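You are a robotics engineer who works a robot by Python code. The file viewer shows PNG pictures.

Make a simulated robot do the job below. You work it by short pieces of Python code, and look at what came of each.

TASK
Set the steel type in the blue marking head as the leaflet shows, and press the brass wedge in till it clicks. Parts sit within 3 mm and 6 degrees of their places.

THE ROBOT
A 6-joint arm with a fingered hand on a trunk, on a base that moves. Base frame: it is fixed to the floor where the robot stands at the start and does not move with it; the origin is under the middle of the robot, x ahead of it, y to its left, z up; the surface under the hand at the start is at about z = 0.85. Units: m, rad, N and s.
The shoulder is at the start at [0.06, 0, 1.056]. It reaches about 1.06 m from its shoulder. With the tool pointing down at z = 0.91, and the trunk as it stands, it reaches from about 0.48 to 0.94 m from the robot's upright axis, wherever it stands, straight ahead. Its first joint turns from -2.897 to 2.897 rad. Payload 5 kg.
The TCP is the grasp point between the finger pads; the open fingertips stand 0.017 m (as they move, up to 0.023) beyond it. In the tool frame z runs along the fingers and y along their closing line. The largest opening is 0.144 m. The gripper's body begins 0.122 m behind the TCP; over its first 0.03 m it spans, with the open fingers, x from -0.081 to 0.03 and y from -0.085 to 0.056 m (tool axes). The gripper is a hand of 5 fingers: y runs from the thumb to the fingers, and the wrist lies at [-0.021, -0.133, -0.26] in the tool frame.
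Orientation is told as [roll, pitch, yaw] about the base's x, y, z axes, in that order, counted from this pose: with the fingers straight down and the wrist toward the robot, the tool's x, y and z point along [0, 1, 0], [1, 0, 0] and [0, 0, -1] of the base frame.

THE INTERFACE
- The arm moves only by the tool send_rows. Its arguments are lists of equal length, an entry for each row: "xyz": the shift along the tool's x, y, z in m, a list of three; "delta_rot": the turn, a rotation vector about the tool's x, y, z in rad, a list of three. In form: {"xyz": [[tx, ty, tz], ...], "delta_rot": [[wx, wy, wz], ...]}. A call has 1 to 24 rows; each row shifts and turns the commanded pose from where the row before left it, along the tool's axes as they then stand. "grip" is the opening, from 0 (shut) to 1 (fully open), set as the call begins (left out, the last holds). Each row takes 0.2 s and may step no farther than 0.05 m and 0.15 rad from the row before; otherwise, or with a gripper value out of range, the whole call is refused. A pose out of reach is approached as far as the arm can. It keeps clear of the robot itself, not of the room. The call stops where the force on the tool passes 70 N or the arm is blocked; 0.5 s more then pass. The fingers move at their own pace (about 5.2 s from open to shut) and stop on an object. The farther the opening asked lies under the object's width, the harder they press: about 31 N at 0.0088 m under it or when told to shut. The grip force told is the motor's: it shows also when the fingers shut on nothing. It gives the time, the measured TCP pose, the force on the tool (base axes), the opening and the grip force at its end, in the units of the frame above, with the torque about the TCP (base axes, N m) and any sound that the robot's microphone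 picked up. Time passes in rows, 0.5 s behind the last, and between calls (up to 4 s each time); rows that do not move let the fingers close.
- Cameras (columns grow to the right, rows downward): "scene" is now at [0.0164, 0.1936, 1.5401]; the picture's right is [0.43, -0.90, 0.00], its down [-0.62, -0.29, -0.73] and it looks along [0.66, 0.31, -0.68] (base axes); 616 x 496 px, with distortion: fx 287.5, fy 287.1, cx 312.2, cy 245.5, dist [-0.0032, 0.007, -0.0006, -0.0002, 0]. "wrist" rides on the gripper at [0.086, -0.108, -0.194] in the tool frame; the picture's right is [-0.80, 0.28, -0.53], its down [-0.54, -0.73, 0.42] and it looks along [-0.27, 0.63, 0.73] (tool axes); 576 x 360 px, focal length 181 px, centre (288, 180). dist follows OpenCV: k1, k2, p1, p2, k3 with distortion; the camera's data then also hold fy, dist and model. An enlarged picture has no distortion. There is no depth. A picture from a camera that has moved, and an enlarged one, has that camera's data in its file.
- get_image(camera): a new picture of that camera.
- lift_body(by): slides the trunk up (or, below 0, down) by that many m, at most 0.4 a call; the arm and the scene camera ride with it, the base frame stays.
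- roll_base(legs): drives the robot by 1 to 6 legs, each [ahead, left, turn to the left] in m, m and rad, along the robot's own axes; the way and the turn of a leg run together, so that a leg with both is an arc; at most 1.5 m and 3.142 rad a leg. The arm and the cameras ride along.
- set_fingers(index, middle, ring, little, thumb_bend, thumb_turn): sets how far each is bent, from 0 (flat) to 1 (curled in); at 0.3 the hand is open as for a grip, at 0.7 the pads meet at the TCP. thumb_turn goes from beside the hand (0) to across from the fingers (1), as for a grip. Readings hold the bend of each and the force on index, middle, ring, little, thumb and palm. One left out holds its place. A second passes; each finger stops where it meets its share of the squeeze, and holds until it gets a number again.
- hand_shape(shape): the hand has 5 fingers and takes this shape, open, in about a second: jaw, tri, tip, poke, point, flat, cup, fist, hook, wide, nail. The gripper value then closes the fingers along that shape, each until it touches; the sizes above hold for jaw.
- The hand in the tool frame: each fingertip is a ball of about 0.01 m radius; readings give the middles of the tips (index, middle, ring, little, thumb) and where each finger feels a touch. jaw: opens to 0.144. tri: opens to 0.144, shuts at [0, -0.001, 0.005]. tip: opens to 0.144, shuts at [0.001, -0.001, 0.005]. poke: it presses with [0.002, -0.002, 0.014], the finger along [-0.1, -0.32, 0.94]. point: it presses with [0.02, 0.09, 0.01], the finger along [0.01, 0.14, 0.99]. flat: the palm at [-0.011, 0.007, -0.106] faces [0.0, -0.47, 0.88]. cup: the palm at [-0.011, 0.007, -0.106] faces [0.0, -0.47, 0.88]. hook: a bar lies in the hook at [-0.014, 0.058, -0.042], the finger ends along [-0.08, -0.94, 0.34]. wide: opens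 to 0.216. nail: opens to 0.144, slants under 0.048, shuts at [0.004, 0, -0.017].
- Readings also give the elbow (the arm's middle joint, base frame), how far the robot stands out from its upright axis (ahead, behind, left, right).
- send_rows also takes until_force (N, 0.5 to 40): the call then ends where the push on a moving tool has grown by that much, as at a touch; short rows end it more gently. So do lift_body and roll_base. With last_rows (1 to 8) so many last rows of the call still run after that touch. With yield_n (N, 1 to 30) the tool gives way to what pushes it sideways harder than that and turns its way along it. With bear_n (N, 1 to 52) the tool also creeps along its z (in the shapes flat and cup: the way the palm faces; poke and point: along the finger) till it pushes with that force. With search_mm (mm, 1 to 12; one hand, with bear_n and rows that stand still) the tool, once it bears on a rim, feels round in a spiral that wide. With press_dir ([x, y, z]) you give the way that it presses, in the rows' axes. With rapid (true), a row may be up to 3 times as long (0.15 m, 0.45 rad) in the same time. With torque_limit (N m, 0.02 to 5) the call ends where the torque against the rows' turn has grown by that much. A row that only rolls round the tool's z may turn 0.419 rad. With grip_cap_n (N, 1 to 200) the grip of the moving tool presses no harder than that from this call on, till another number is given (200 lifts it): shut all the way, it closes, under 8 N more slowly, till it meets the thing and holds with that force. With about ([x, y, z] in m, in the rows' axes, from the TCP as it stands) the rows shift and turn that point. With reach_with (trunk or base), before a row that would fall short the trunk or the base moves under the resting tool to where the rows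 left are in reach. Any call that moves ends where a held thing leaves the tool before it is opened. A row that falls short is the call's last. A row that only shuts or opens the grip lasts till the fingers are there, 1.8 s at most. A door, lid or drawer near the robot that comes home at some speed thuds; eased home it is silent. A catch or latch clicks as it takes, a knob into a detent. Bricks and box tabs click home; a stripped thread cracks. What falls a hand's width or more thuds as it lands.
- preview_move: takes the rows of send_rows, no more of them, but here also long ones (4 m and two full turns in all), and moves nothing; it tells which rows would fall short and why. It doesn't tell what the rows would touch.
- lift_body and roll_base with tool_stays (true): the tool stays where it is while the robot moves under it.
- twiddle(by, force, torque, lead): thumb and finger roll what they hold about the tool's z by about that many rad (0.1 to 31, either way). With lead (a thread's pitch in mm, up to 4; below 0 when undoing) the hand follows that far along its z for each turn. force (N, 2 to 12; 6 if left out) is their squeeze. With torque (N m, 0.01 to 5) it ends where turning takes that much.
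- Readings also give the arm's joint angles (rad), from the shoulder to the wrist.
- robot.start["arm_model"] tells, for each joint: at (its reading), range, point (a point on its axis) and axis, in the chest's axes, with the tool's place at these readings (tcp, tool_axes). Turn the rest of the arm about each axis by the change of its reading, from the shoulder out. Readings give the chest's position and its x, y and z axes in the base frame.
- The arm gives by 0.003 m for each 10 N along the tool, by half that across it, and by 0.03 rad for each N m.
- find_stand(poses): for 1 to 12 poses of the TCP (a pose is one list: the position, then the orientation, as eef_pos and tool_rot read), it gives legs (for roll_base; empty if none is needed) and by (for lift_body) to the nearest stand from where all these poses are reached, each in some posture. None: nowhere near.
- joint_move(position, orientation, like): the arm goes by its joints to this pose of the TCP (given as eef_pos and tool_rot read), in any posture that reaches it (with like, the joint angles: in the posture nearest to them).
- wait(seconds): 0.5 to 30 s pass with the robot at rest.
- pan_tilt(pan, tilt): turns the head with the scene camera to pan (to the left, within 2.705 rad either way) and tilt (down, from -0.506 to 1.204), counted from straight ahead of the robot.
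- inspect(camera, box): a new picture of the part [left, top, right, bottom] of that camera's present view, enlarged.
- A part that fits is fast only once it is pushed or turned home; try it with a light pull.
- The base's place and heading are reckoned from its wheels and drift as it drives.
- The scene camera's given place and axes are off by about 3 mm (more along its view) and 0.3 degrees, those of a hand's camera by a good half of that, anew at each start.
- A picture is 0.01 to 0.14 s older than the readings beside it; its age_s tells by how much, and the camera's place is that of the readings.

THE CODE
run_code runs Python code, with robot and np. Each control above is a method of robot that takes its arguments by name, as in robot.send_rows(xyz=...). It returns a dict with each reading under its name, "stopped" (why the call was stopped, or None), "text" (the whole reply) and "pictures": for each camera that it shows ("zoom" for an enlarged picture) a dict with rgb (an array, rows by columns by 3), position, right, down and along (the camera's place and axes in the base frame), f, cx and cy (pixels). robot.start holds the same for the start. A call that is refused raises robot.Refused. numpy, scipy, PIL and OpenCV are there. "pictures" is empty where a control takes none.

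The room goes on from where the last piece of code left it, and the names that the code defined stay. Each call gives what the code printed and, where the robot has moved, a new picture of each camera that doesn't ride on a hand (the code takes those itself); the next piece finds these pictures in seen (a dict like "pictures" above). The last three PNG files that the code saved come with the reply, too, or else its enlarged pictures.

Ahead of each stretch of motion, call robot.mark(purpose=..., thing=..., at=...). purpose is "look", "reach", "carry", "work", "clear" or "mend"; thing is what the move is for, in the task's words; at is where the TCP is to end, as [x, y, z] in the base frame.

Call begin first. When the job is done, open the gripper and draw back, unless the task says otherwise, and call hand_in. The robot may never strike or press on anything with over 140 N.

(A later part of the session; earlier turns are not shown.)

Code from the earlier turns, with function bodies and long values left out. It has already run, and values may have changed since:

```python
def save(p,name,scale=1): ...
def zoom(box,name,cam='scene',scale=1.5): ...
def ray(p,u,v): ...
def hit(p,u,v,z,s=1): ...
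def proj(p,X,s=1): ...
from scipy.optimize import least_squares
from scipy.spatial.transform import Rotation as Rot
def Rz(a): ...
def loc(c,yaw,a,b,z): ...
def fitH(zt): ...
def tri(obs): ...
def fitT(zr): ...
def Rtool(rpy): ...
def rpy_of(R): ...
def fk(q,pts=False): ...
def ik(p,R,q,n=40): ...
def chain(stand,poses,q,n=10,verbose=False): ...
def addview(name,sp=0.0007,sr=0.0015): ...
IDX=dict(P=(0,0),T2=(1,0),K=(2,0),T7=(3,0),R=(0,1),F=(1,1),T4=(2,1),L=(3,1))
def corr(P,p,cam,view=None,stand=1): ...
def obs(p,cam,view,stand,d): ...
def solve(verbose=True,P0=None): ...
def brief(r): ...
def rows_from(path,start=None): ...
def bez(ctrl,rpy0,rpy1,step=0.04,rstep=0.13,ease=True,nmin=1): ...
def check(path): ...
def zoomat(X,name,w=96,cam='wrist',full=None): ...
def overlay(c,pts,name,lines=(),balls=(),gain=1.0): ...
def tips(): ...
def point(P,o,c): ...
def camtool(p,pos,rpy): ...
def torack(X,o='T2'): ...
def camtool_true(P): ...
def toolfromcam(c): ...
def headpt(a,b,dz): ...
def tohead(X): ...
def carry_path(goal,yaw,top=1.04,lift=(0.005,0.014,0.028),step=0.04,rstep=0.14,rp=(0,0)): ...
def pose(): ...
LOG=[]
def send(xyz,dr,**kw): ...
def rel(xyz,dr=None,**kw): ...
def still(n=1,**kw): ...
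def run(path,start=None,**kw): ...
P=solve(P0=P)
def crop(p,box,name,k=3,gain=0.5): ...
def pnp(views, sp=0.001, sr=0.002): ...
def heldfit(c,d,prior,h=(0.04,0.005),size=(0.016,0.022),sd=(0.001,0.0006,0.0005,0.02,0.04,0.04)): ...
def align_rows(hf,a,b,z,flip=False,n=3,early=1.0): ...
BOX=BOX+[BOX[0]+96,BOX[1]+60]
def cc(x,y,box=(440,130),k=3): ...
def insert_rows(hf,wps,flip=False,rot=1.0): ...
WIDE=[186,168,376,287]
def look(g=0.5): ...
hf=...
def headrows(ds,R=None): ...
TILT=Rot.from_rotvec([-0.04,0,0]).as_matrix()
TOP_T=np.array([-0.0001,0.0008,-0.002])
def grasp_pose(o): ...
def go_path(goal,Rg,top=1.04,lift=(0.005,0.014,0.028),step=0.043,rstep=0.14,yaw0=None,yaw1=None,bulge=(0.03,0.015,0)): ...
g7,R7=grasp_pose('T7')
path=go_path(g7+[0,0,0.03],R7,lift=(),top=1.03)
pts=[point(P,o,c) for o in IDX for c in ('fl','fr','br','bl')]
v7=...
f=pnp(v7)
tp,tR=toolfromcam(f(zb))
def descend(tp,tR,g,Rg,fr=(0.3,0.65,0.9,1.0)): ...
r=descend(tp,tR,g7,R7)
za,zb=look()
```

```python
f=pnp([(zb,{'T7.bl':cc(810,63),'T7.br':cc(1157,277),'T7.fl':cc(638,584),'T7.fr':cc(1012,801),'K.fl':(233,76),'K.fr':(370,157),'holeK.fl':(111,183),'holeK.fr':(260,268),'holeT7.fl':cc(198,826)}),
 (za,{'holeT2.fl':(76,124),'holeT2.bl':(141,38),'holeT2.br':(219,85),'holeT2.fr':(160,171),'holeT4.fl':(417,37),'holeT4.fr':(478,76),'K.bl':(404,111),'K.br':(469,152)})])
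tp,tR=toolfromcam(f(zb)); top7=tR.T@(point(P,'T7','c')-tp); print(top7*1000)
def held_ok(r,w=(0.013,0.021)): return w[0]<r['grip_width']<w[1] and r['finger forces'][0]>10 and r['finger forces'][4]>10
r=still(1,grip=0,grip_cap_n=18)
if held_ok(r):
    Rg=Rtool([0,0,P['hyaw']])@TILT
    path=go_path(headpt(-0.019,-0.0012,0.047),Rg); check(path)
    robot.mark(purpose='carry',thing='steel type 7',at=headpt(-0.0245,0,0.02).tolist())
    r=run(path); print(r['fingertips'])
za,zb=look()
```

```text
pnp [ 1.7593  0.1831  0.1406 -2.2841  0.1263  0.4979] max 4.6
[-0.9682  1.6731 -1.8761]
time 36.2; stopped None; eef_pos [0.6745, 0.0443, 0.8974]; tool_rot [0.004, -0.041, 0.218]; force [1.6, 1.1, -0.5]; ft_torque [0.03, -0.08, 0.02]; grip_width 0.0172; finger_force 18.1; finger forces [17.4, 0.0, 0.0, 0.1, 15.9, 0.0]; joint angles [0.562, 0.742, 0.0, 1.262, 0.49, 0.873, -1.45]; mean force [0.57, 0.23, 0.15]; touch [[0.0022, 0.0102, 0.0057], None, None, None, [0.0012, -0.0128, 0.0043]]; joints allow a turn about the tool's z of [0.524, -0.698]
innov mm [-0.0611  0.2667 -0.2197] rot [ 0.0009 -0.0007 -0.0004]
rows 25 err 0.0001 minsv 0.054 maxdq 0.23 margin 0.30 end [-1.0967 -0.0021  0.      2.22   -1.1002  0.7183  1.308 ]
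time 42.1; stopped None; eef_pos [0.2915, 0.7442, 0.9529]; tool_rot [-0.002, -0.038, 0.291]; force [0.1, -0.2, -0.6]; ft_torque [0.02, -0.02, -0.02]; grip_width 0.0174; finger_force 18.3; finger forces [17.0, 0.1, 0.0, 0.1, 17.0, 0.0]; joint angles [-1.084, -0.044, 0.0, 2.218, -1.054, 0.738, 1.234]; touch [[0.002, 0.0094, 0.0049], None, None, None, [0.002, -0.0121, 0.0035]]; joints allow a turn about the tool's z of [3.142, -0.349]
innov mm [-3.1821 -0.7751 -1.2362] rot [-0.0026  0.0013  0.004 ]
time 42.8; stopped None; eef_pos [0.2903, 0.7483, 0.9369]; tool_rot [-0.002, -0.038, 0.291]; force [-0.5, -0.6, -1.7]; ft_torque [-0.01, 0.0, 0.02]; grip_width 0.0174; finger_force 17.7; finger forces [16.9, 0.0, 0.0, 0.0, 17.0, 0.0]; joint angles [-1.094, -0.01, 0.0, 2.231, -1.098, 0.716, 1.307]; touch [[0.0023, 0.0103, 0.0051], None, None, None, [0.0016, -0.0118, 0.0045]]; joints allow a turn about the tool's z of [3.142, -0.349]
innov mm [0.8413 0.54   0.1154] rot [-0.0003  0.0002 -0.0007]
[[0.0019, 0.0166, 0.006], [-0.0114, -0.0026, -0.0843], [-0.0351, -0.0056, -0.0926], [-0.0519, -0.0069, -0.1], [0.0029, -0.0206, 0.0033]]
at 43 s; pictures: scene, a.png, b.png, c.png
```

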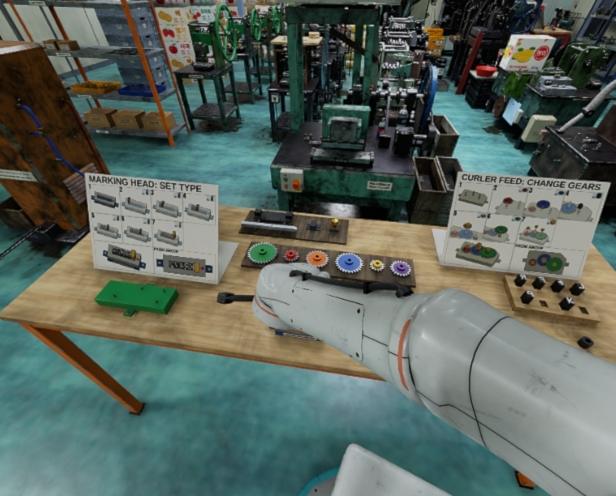

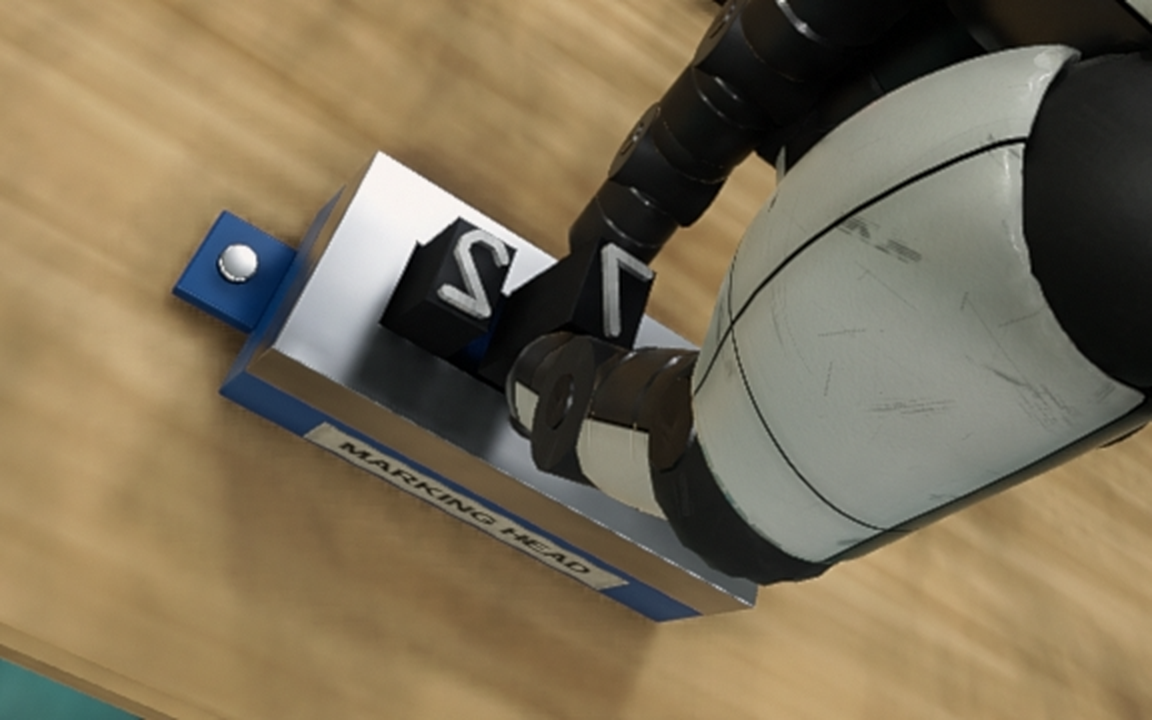

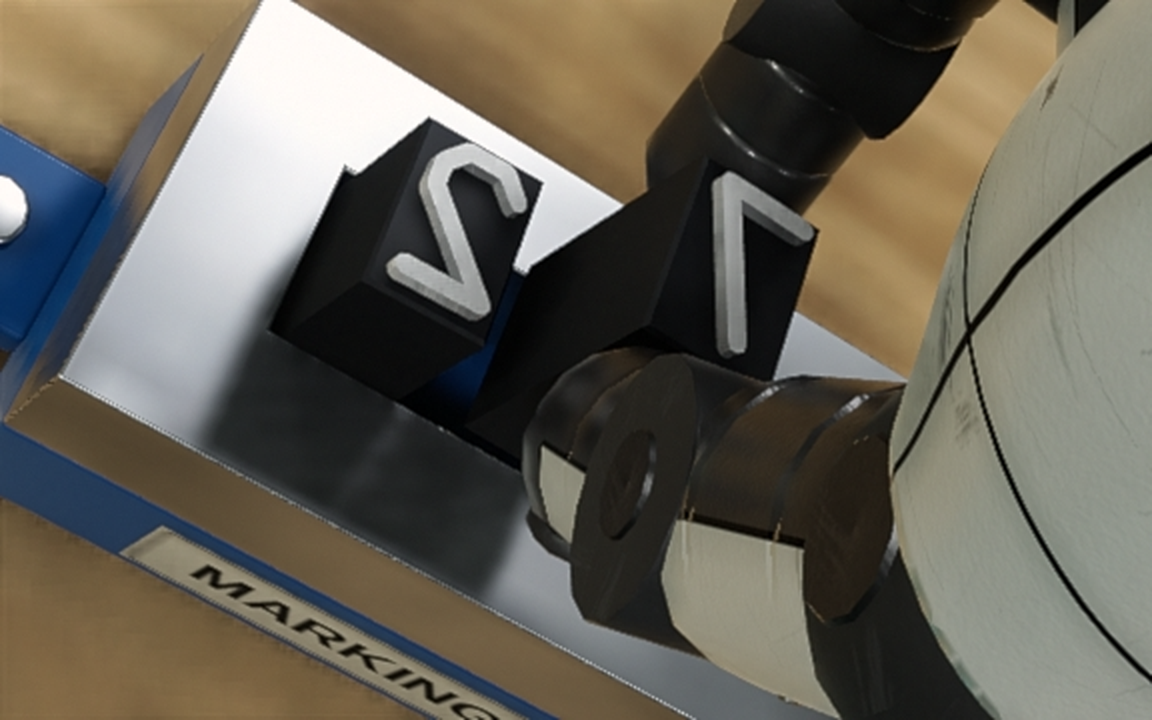

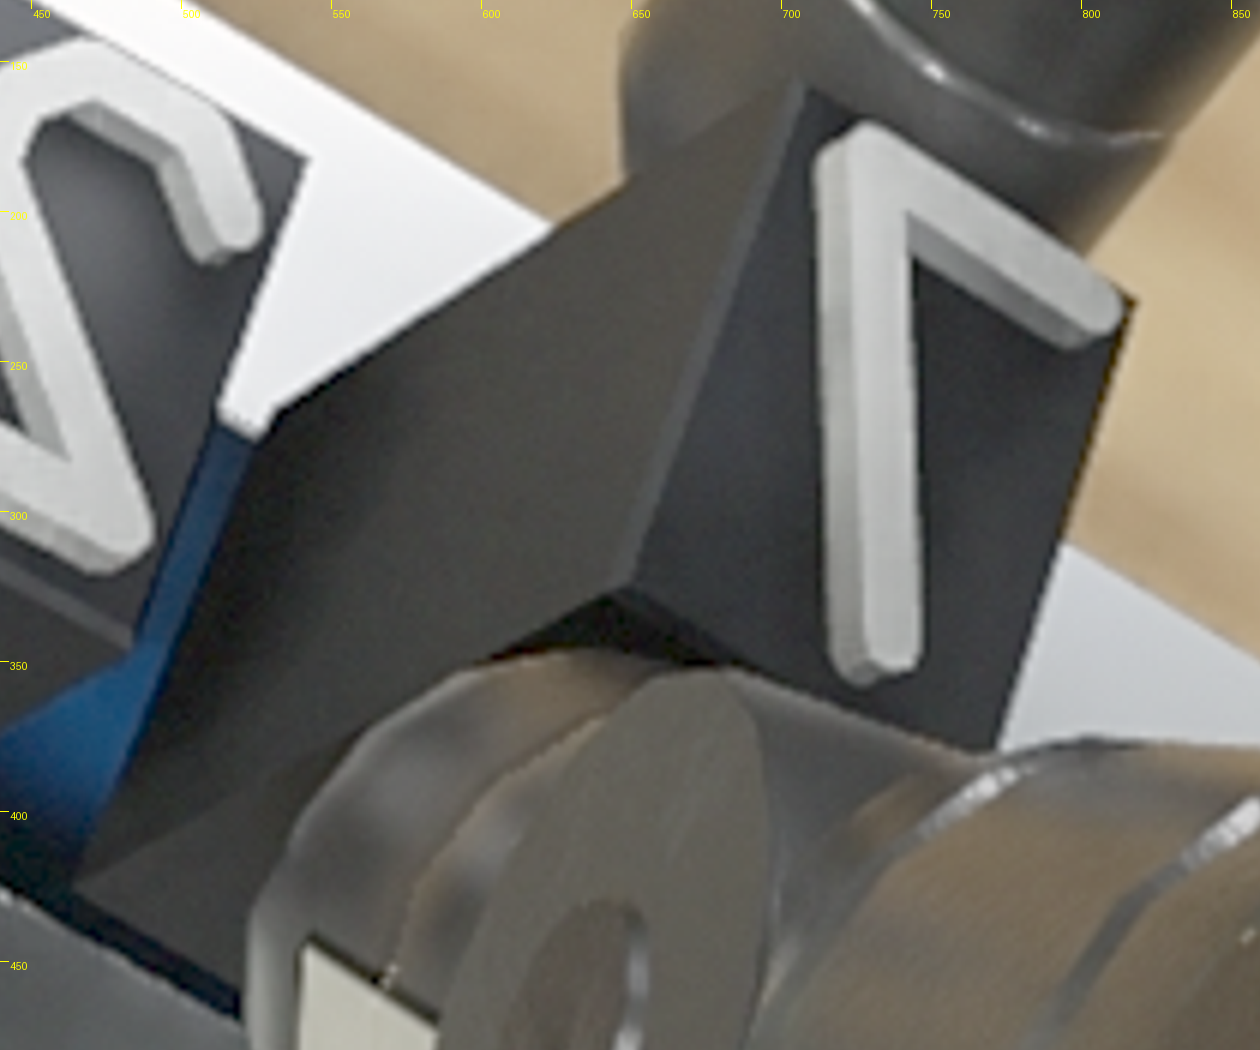

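```python
f=pnp([(za,{'head.bl':(379,150),'head.fl':(271,346),'head.fr':(754,605),'headfoot.fl':(219,392),'headfoot.fr':(661,622)}),
       (zb,{'head.fl':(58,375),'headfoot.bl':(148,111),'slot.bl':(345,164),'slot.fl':(269,331)})])
c=f(zb)
hf=heldfit(c,{'t.bl':cc(795,82),'t.br':cc(1139,299),'t.fl':cc(613,591),'b.bl':cc(275,412),'b.fl':cc(74,887)},[0,0.0007,-0.0019],h=(0.0376,0.0005))
print(tohead(hf['tp']),rpy_of(hf['tR']))
for z in (0.0215,0.0225):
    print(z,[tohead(hit(c,*uv,headpt(0,0,z)[2],2)).round(1) for uv in [(428,116),cc(310,158),cc(132,648),(359,280)]])
```

```text
pnp [ 0.3083 -0.6703  0.2742  1.6345 -1.3472 -1.6397] max 3.4
in tool mm [-0.3307  0.7059 -1.7141] rot [0.0533 0.0151 0.0188] h 0.0383 max 1.9 sd [0.1817 0.2355 0.3951 5.3233 4.1486 4.2543 0.354 ]
top [-17.1372  -3.4532  48.3359] bottom [-17.6567  -3.975   10.0439] rpy in head [ 0.0133  0.0139 -0.02  ]
[-17.4653  -4.0903  46.5946] [-0.0021 -0.0395  0.2868]
0.0215 [array([-47.7,  10.5,  21.5]), array([-31.8,  10.9,  21.5]), array([-31.2, -10.9,  21.5]), array([-47.3, -11.5,  21.5])]
0.0225 [array([-48. ,   9.9,  22.5]), array([-32.1,  10.3,  22.5]), array([-31.6, -11.4,  22.5]), array([-47.5, -12. ,  22.5])]
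at 43 s; pictures: none, as the robot has not moved
```

```python
xyz,dr=insert_rows(hf,[(-20.5,-0.8,8),(-21.3,-0.8,5),(-21.5,-0.8,2.5),(-21.5,-0.8,0),(-21.7,-0.8,-3),(-22,-0.8,-7),(-22.5,-0.8,-11),(-23,-0.8,-13.5)],rot=0.8)
r=send(xyz+[[0,0,0]]*2,dr+[[0,0,0]]*2,until_force=4)
za,zb=look()
```

```text
time 44.9; stopped None; eef_pos [0.2906, 0.7545, 0.9146]; tool_rot [-0.012, -0.049, 0.303]; force [0.1, -0.3, -1.0]; ft_torque [-0.02, 0.04, 0.01]; grip_width 0.0174; finger_force 18.0; finger forces [17.3, 0.1, 0.1, 0.0, 16.7, 0.0]; joint angles [-1.105, 0.044, 0.0, 2.238, -1.178, 0.677, 1.412]; mean force [0.89, -0.14, -1.02]; touch [[0.0018, 0.01, 0.0053], None, None, None, [0.0026, -0.0121, 0.0035]]; joints allow a turn about the tool's z of [3.142, -0.349]
innov mm [-0.2625  0.1782  1.3058] rot [ 0.0006  0.0003 -0.0049]
at 45 s; pictures: scene, a.png, b.png, c.png
```

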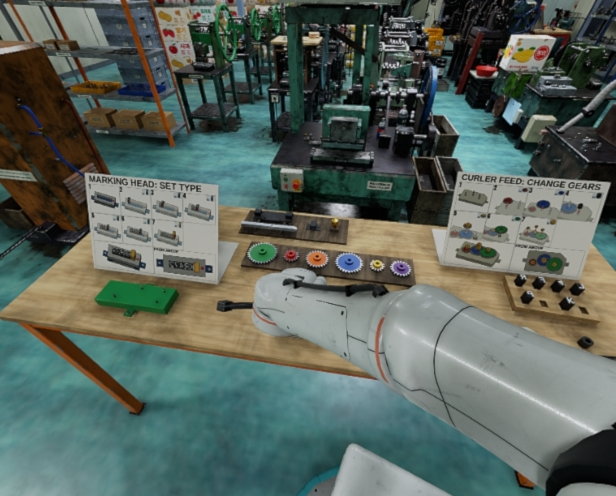

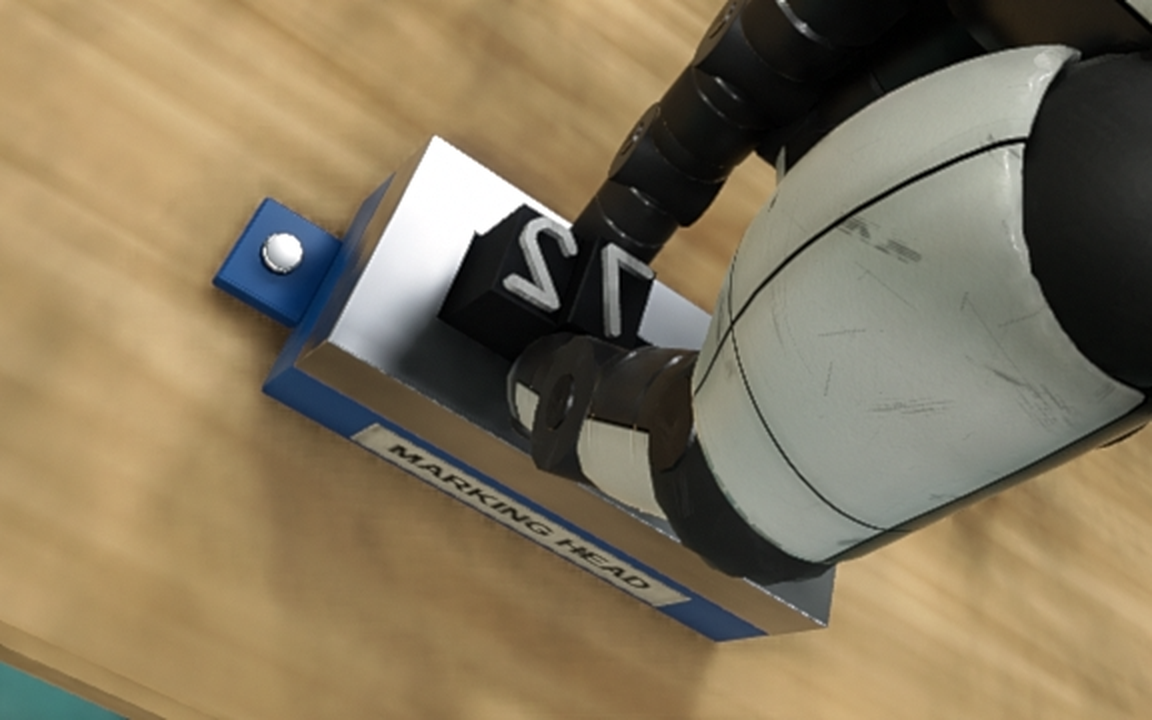

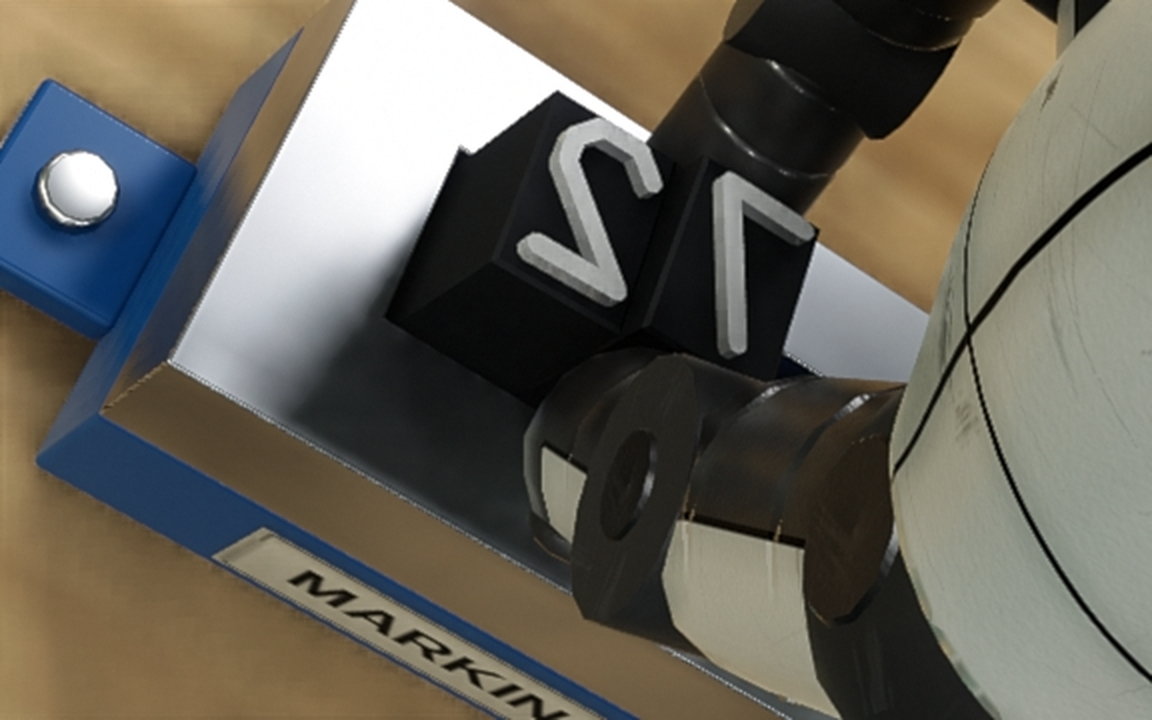

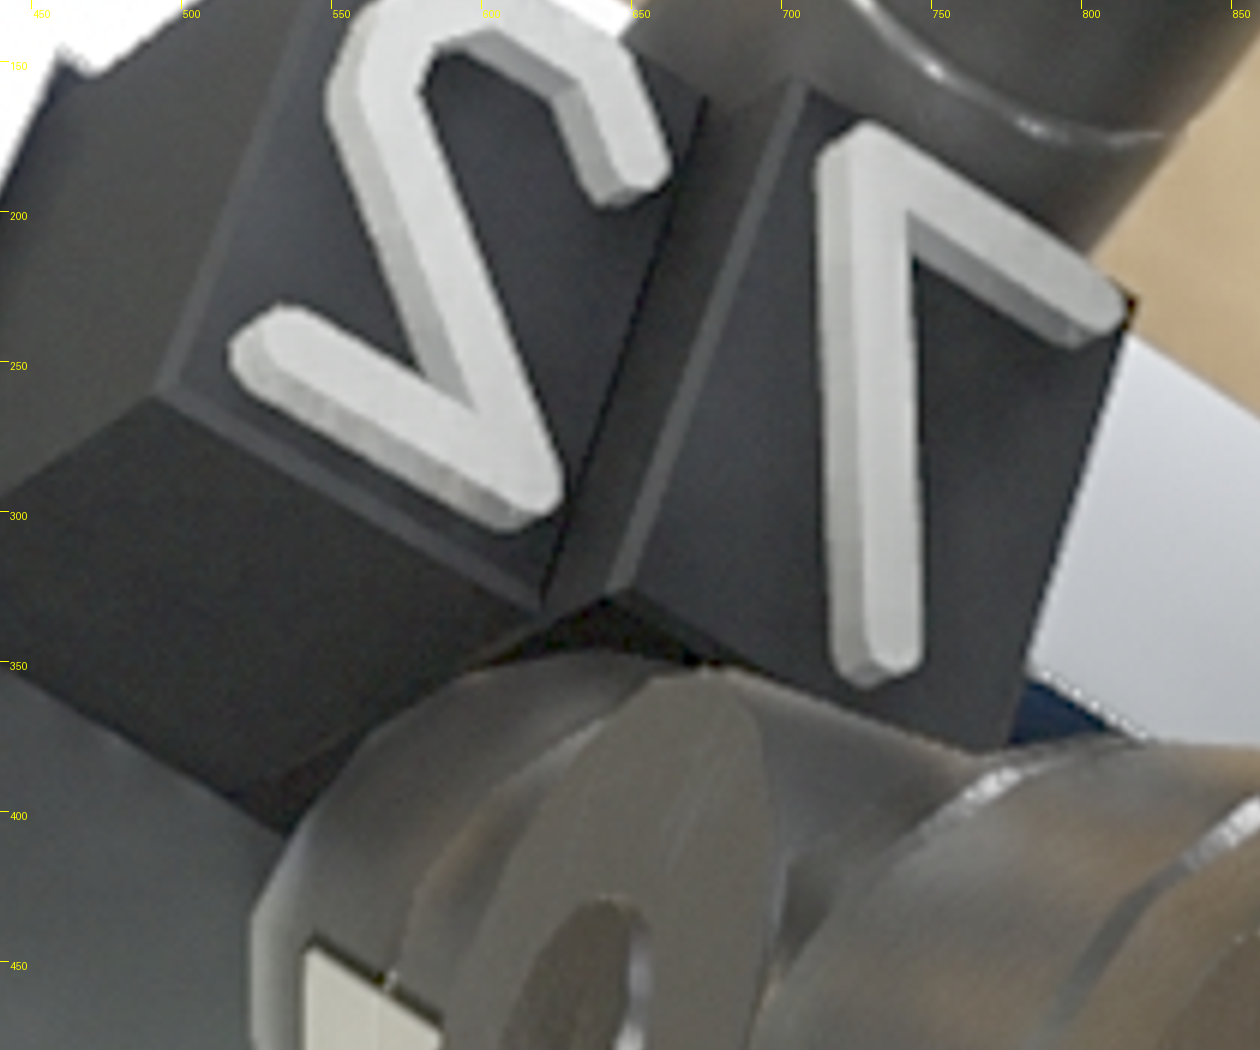

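```python
r=rel(headrows([(-1.0,0,-0.5),(-1.0,0,-0.5),(-0.2,0,-0.8),(0,0,-0.8),(0,0,-1),(0,0,-1),(0,0,-1),(0,0,-1),(0,0,-1)]),until_force=3.5)
za,zb=look()
```

```text
time 46.9; stopped stopped in row 7: the force on the tool changed by as much as was asked; the commanded pose now lies on the row's line, as far along as the tool got; eef_pos [0.2917, 0.7562, 0.9107]; tool_rot [-0.011, -0.047, 0.303]; force [-0.3, -0.3, 0.1]; ft_torque [-0.02, 0.02, 0.0]; grip_width 0.0174; finger_force 17.9; finger forces [16.9, 0.1, 0.0, 0.0, 17.8, 0.0]; joint angles [-1.105, 0.056, 0.0, 2.236, -1.189, 0.672, 1.429]; touch [[0.0016, 0.0099, 0.0048], None, None, None, [0.0018, -0.0134, 0.0046]]; joints allow a turn about the tool's z of [3.142, -0.349]; stopped in row 7 the force on the tool changed by as much as was asked; the commanded pose now lies on the row's line, as far along as the tool got
innov mm [ 1.5803 -0.3107  4.422 ] rot [ 0.0006  0.0023 -0.0019]
at 47 s; pictures: scene, a.png, b.png, c.png
```

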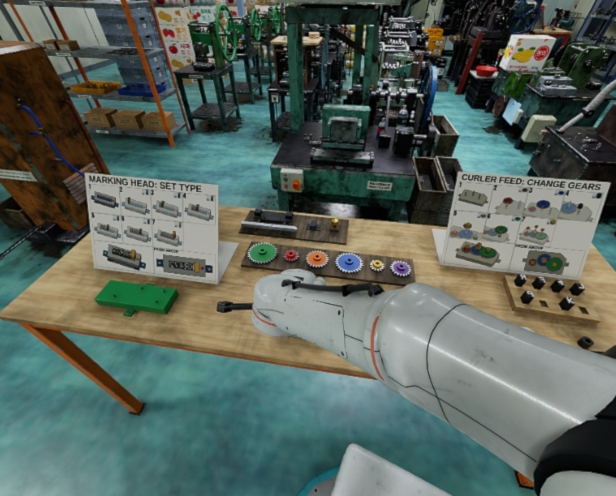

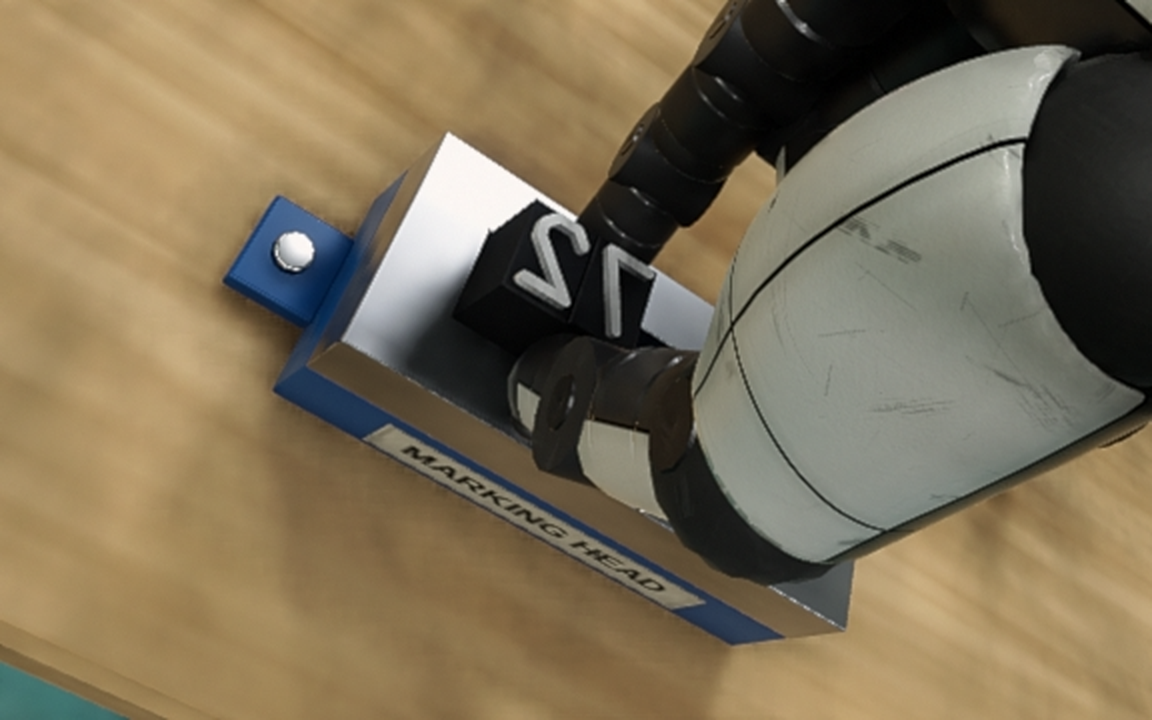

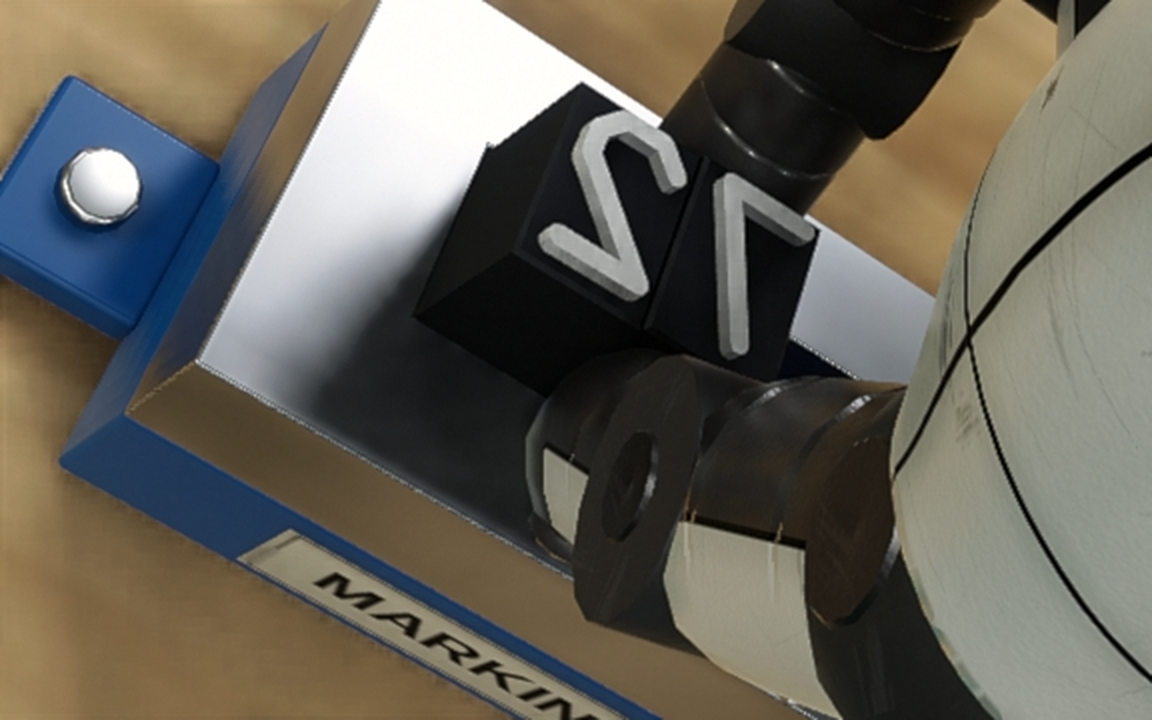

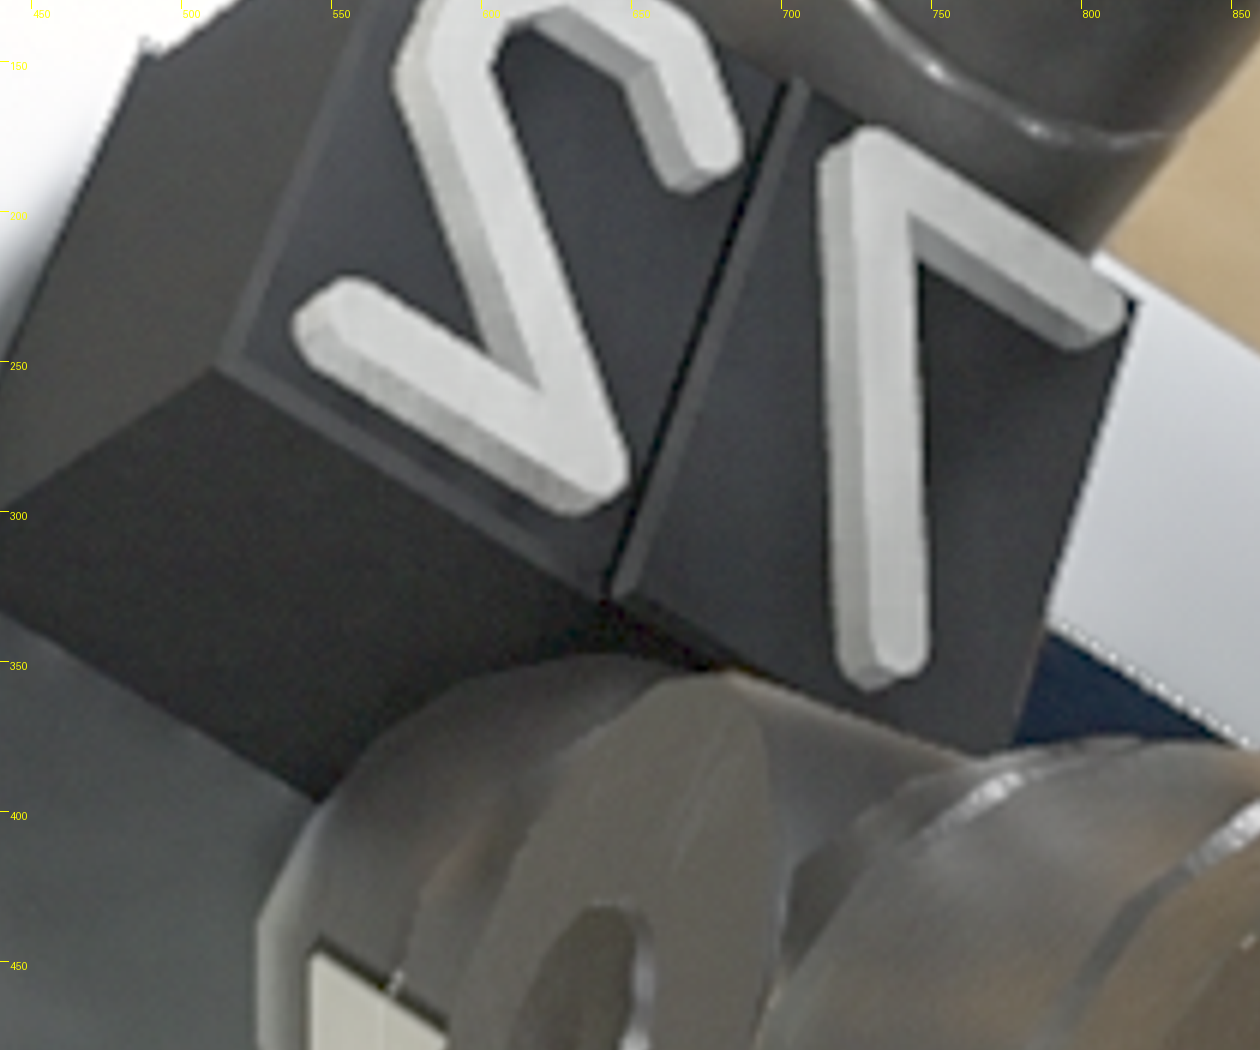

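```python
f=pnp([(za,{'head.bl':(448,131),'head.fl':(339,340),'head.fr':(847,631),'headfoot.fl':(273,391),'headfoot.fr':(734,645)}),
       (zb,{'head.fl':(196,361),'headfoot.fl':(58,463),'slot.bl':(487,142),'slot.fl':(413,316)})])
c=f(zb); tp,tR=toolfromcam(c); print(tohead(tp),tohead(tp+tR@hf['x'][:3]))
for z in (0.0215,0.0225):
    print(z,[tohead(hit(c,*uv,headpt(0,0,z)[2],2)).round(1) for uv in [(582,81),cc(215,366),cc(608,600),cc(1141,301)]])
def fitrows(fn,*a,**k):
    st=0.04
    while True:
        path=fn(*a,step=st,**k)
        if len(path)<=24 or st>0.0485: return path
        st+=0.001
def release(thing):
    robot.mark(purpose='clear',thing=thing,at=(pose()[0]+[0,0,0.028]).tolist())
    return rel([[0,0,0]]+headrows([(0,0,4),(0,0,10),(0,0,14)]),grip=0.27)
r=release('steel type 7')
TOP_T=np.array([0.0005,0.0005,-0.002])
g4,R4=grasp_pose('T4')
path=fitrows(go_path,g4+[0,0,0.033],R4,lift=(),top=1.03); check(path)
if r['grip_width']>0.03:
    robot.mark(purpose='reach',thing='steel type 4',at=g4.tolist())
    r=run(path)
def racklook():
    za=zoom(WIDE,'a.png',cam='wrist',scale=2); zb=zoom(BOX,'b.png',cam='wrist',scale=2)
    sH=zoom([262,290,342,354],'c.png',scale=2); return za,zb,sH
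za,zb,sH=racklook()
```

```text
pnp [ 1.1402 -0.4917  0.6458  1.3725  1.5669 -0.3515] max 3.5
[-24.9617  -0.3217  19.4571] [-24.6606   0.3079  21.2061]
0.0215 [array([-48.9,  10.4,  21.5]), array([-48.9, -11.4,  21.5]), array([-32.8, -11.1,  21.5]), array([-16.8,  11.1,  21.5])]
0.0225 [array([-49.3,   9.7,  22.5]), array([-49.3, -12. ,  22.5]), array([-33.3, -11.7,  22.5]), array([-17.3,  10.4,  22.5])]
time 49.0; stopped None; eef_pos [0.2893, 0.7562, 0.9375]; tool_rot [-0.011, -0.049, 0.303]; force [-0.6, -0.1, 0.1]; ft_torque [-0.01, -0.03, 0.0]; grip_width 0.0434; finger_force 0.0; finger forces [0.1, 0.0, 0.0, 0.0, 0.0, 0.0]; joint angles [-1.11, 0.009, 0.0, 2.211, -1.117, 0.723, 1.314]; joints allow a turn about the tool's z of [3.142, -0.349]
innov mm [-2.4 -0.  -1.2] rot [ 0.0006 -0.0019 -0.    ]
rows 23 err 0.0000 minsv 0.053 maxdq 0.21 margin 0.33 end [ 0.4425  0.7723  0.      1.128   0.3663  0.8912 -1.2396]
time 54.8; stopped None; eef_pos [0.7323, 0.1094, 0.9327]; tool_rot [-0.001, -0.038, 0.228]; force [-0.4, 0.2, -0.6]; ft_torque [0.01, 0.0, 0.02]; grip_width 0.0434; finger_force 0.1; finger forces [0.1, 0.1, 0.0, 0.1, 0.1, 0.0]; joint angles [0.436, 0.775, 0.0, 1.115, 0.356, 0.899, -1.232]; joints allow a turn about the tool's z of [1.92, -0.524]
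innov mm [5.125  3.113  1.1145] rot [-0.0014  0.0017  0.0047]
at 55 s; pictures: scene, a.png, b.png, c.png
```

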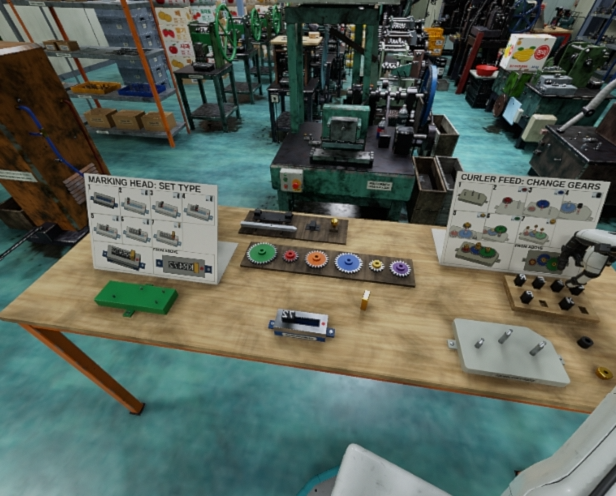

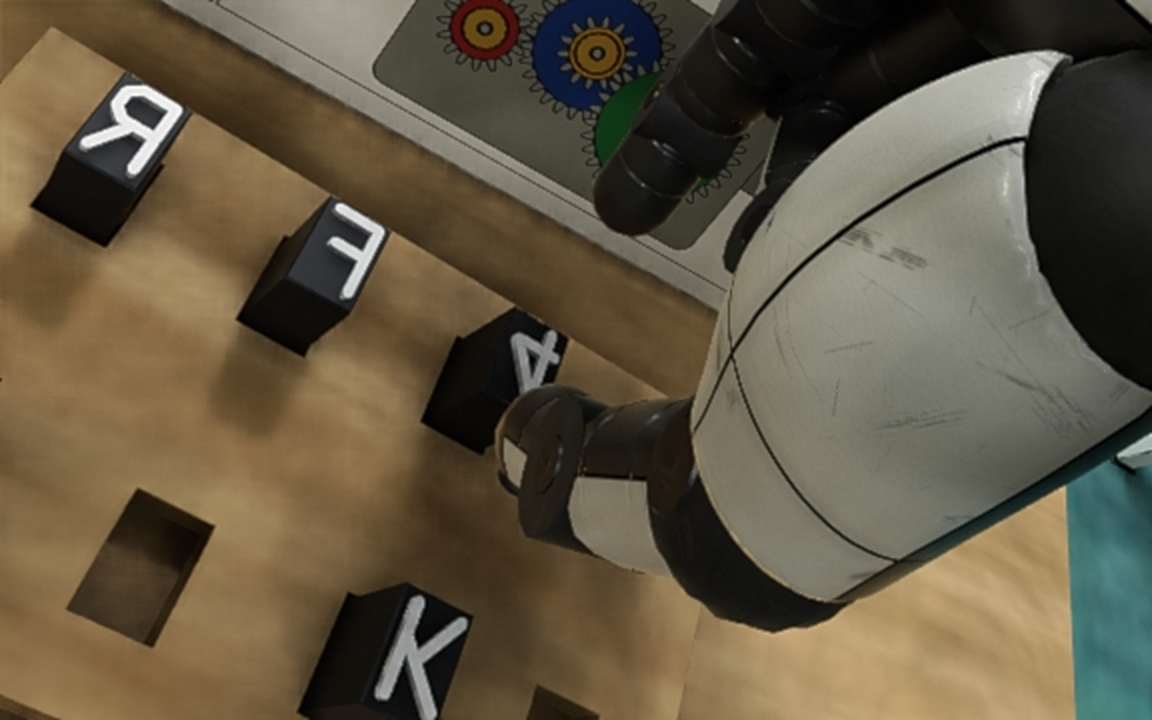

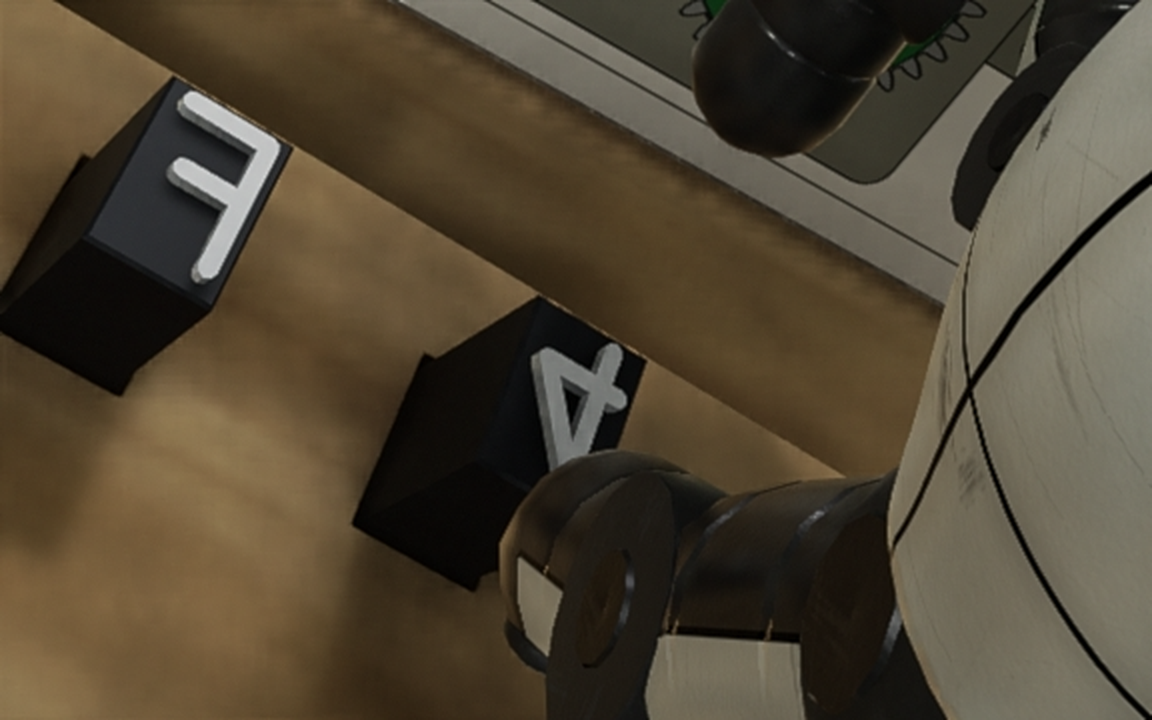

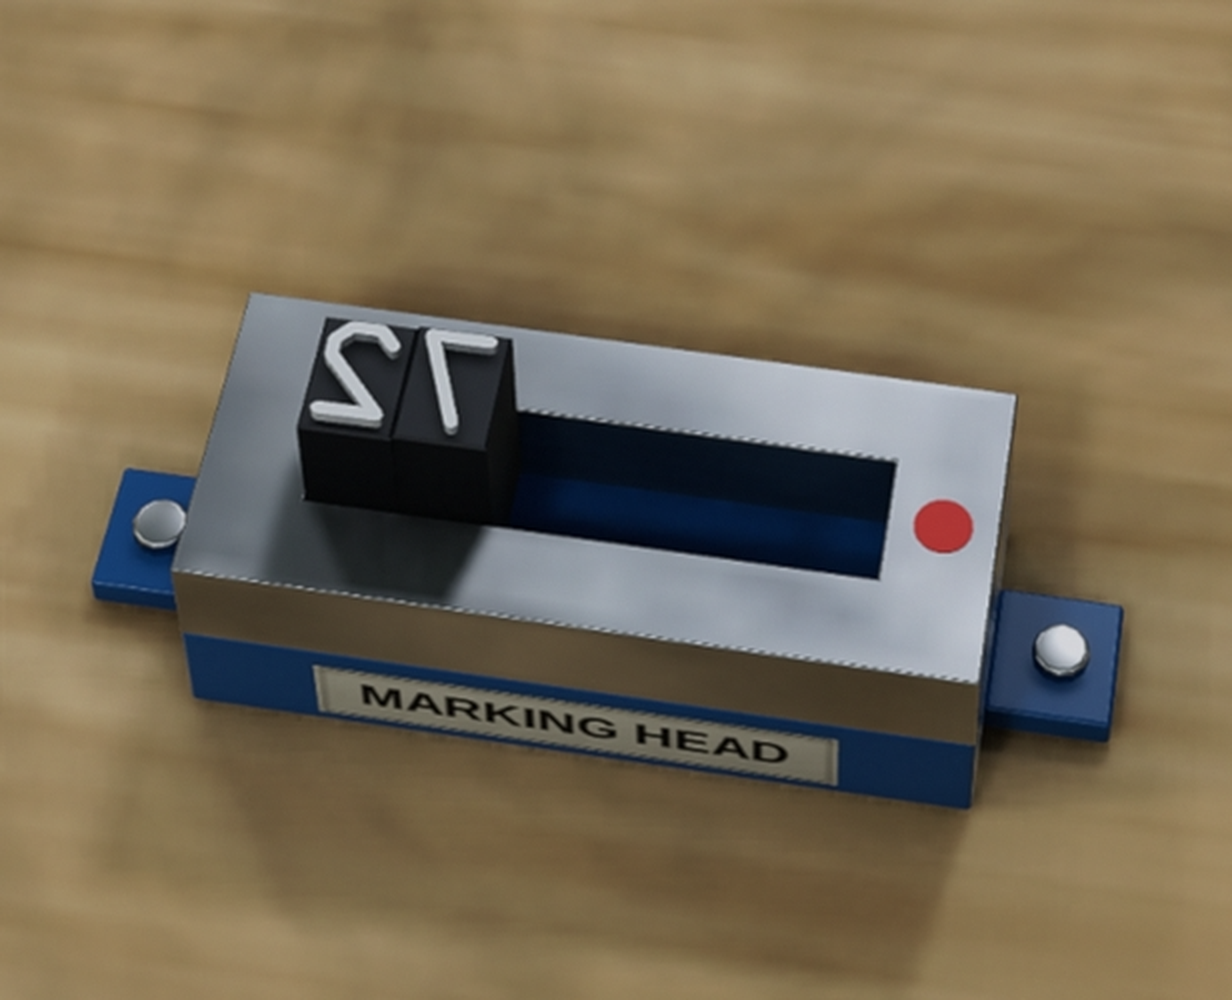

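```python
import re,ast
def fld(t,k): return np.array(ast.literal_eval(re.search(r'^'+k+r': (.*)$',t,re.M).group(1)),float)
def cmdR(verbose=False):
    M=[(fld(t,'eef_pos'),Rtool(fld(t,'tool_rot')),'stopped in' in t or 'bear_n' in kw) for _,_,kw,t in LOG]
    def sim(x):
        R=Rot.from_rotvec(x).as_matrix()@Rtool([0.004,-0.002,0.225]); prev=np.array([0.6544,0.1417,0.8982]); out=[]
        for (xyz,dr,kw,t),(pm,Rm,stp) in zip(LOG,M):
            d=np.zeros(3)
            for tt,w in zip(xyz,dr): d+=R@tt; R=R@Rot.from_rotvec(w).as_matrix()
            out.append(np.r_[np.zeros(3) if stp else (pm-prev-d)/0.0013,Rot.from_matrix(Rm@R.T).as_rotvec()/0.005]); prev=pm
        return np.array(out),R
    s=least_squares(lambda x:sim(x)[0].ravel(),np.zeros(3),x_scale=0.001); o,R=sim(s.x)
    if verbose: print(s.x); print((o*[1.3,1.3,1.3,5,5,5]).round(1))
    return R
Rc=cmdR(True); print(rpy_of(Rc))
v4=[(zb,{'F.bl':(173,76),'F.br':(294,147),'F.fr':(212,311),'F.fl':(85,237),'T4.bl':(539,295),'T4.br':(648,360),'holeF.fr':(121,397),'holeT4.fl':(351,523),'holeT4.fr':(474,592)}),
 (za,{'holeT2.fl':(66,608),'holeT2.bl':(138,487),'holeT2.br':(215,526),'holeT2.fr':(152,648),'holeR.fl':(30,206),'holeR.fr':(106,247),'rack.bl':(52,27),'K.bl':(407,582),'K.br':(474,615),'holeK.fl':(297,712)})]
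f=pnp(v4); tp,tR=toolfromcam(f(zb)); print(tp,rpy_of(tR),pose()[0],g4)
r=descend(tp,Rc,g4,R4)
za,zb=look()
```

```text
[-0.0019  0.001   0.0016]
[[-0.4  2.3  0.2 -0.7 -2.8 -3.5]
 [ 1.3 -1.6  1.6 -1.8  1.5  3. ]
 [ 0.   0.   0.  -0.3  5.  -6.2]
 [ 0.2 -1.5  1.  -3.1  1.1 -0.2]
 [ 0.   0.   0.  -2.5 -0.8 -4.2]
 [ 1.5  1.6 -2.6 -2.8  0.2 -1.2]
 [-1.2 -2.2 -0.1  1.9 -2.2  0.6]
 [-0.4  0.7  0.   3.  -1.2 -3.4]
 [ 0.1  0.  -0.1  3.2 -2.2 -2.4]
 [-1.7 -0.2  0.1  0.1 -0.4  1.8]
 [ 1.1  0.6  0.2  0.2 -0.4  0.4]
 [-0.7 -0.1  1.3  0.9 -0.3 -4.1]
 [ 0.   0.   0.   1.3  1.9 -4.1]
 [-2.3 -0.  -1.2  1.9  0.  -4.1]
 [ 3.6  1.3  0.2  0.2  2.5  0.6]]
[-0.0018 -0.0404  0.2274]
pnp [ 0.629   0.4981 -0.5438  0.7347 -1.2152  2.2951] max 3.1
[0.732  0.1088 0.933 ] [-0.0037 -0.0385  0.231 ] [0.7319 0.1091 0.9326] [0.7272 0.1063 0.8986]
time 56.0; stopped None; eef_pos [0.7266, 0.1054, 0.8981]; tool_rot [-0.001, -0.038, 0.228]; force [-0.1, 0.8, -0.1]; ft_torque [-0.01, 0.0, 0.02]; grip_width 0.0434; finger_force 0.1; finger forces [0.0, 0.0, 0.0, 0.1, 0.0, 0.1]; joint angles [0.443, 0.792, 0.0, 1.173, 0.426, 0.831, -1.285]; joints allow a turn about the tool's z of [0.349, -0.698]
innov mm [-0.3629 -1.2172 -0.0832] rot [-0.0019 -0.0005  0.0048]
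at 56 s; pictures: scene, a.png, b.png, c.png
```

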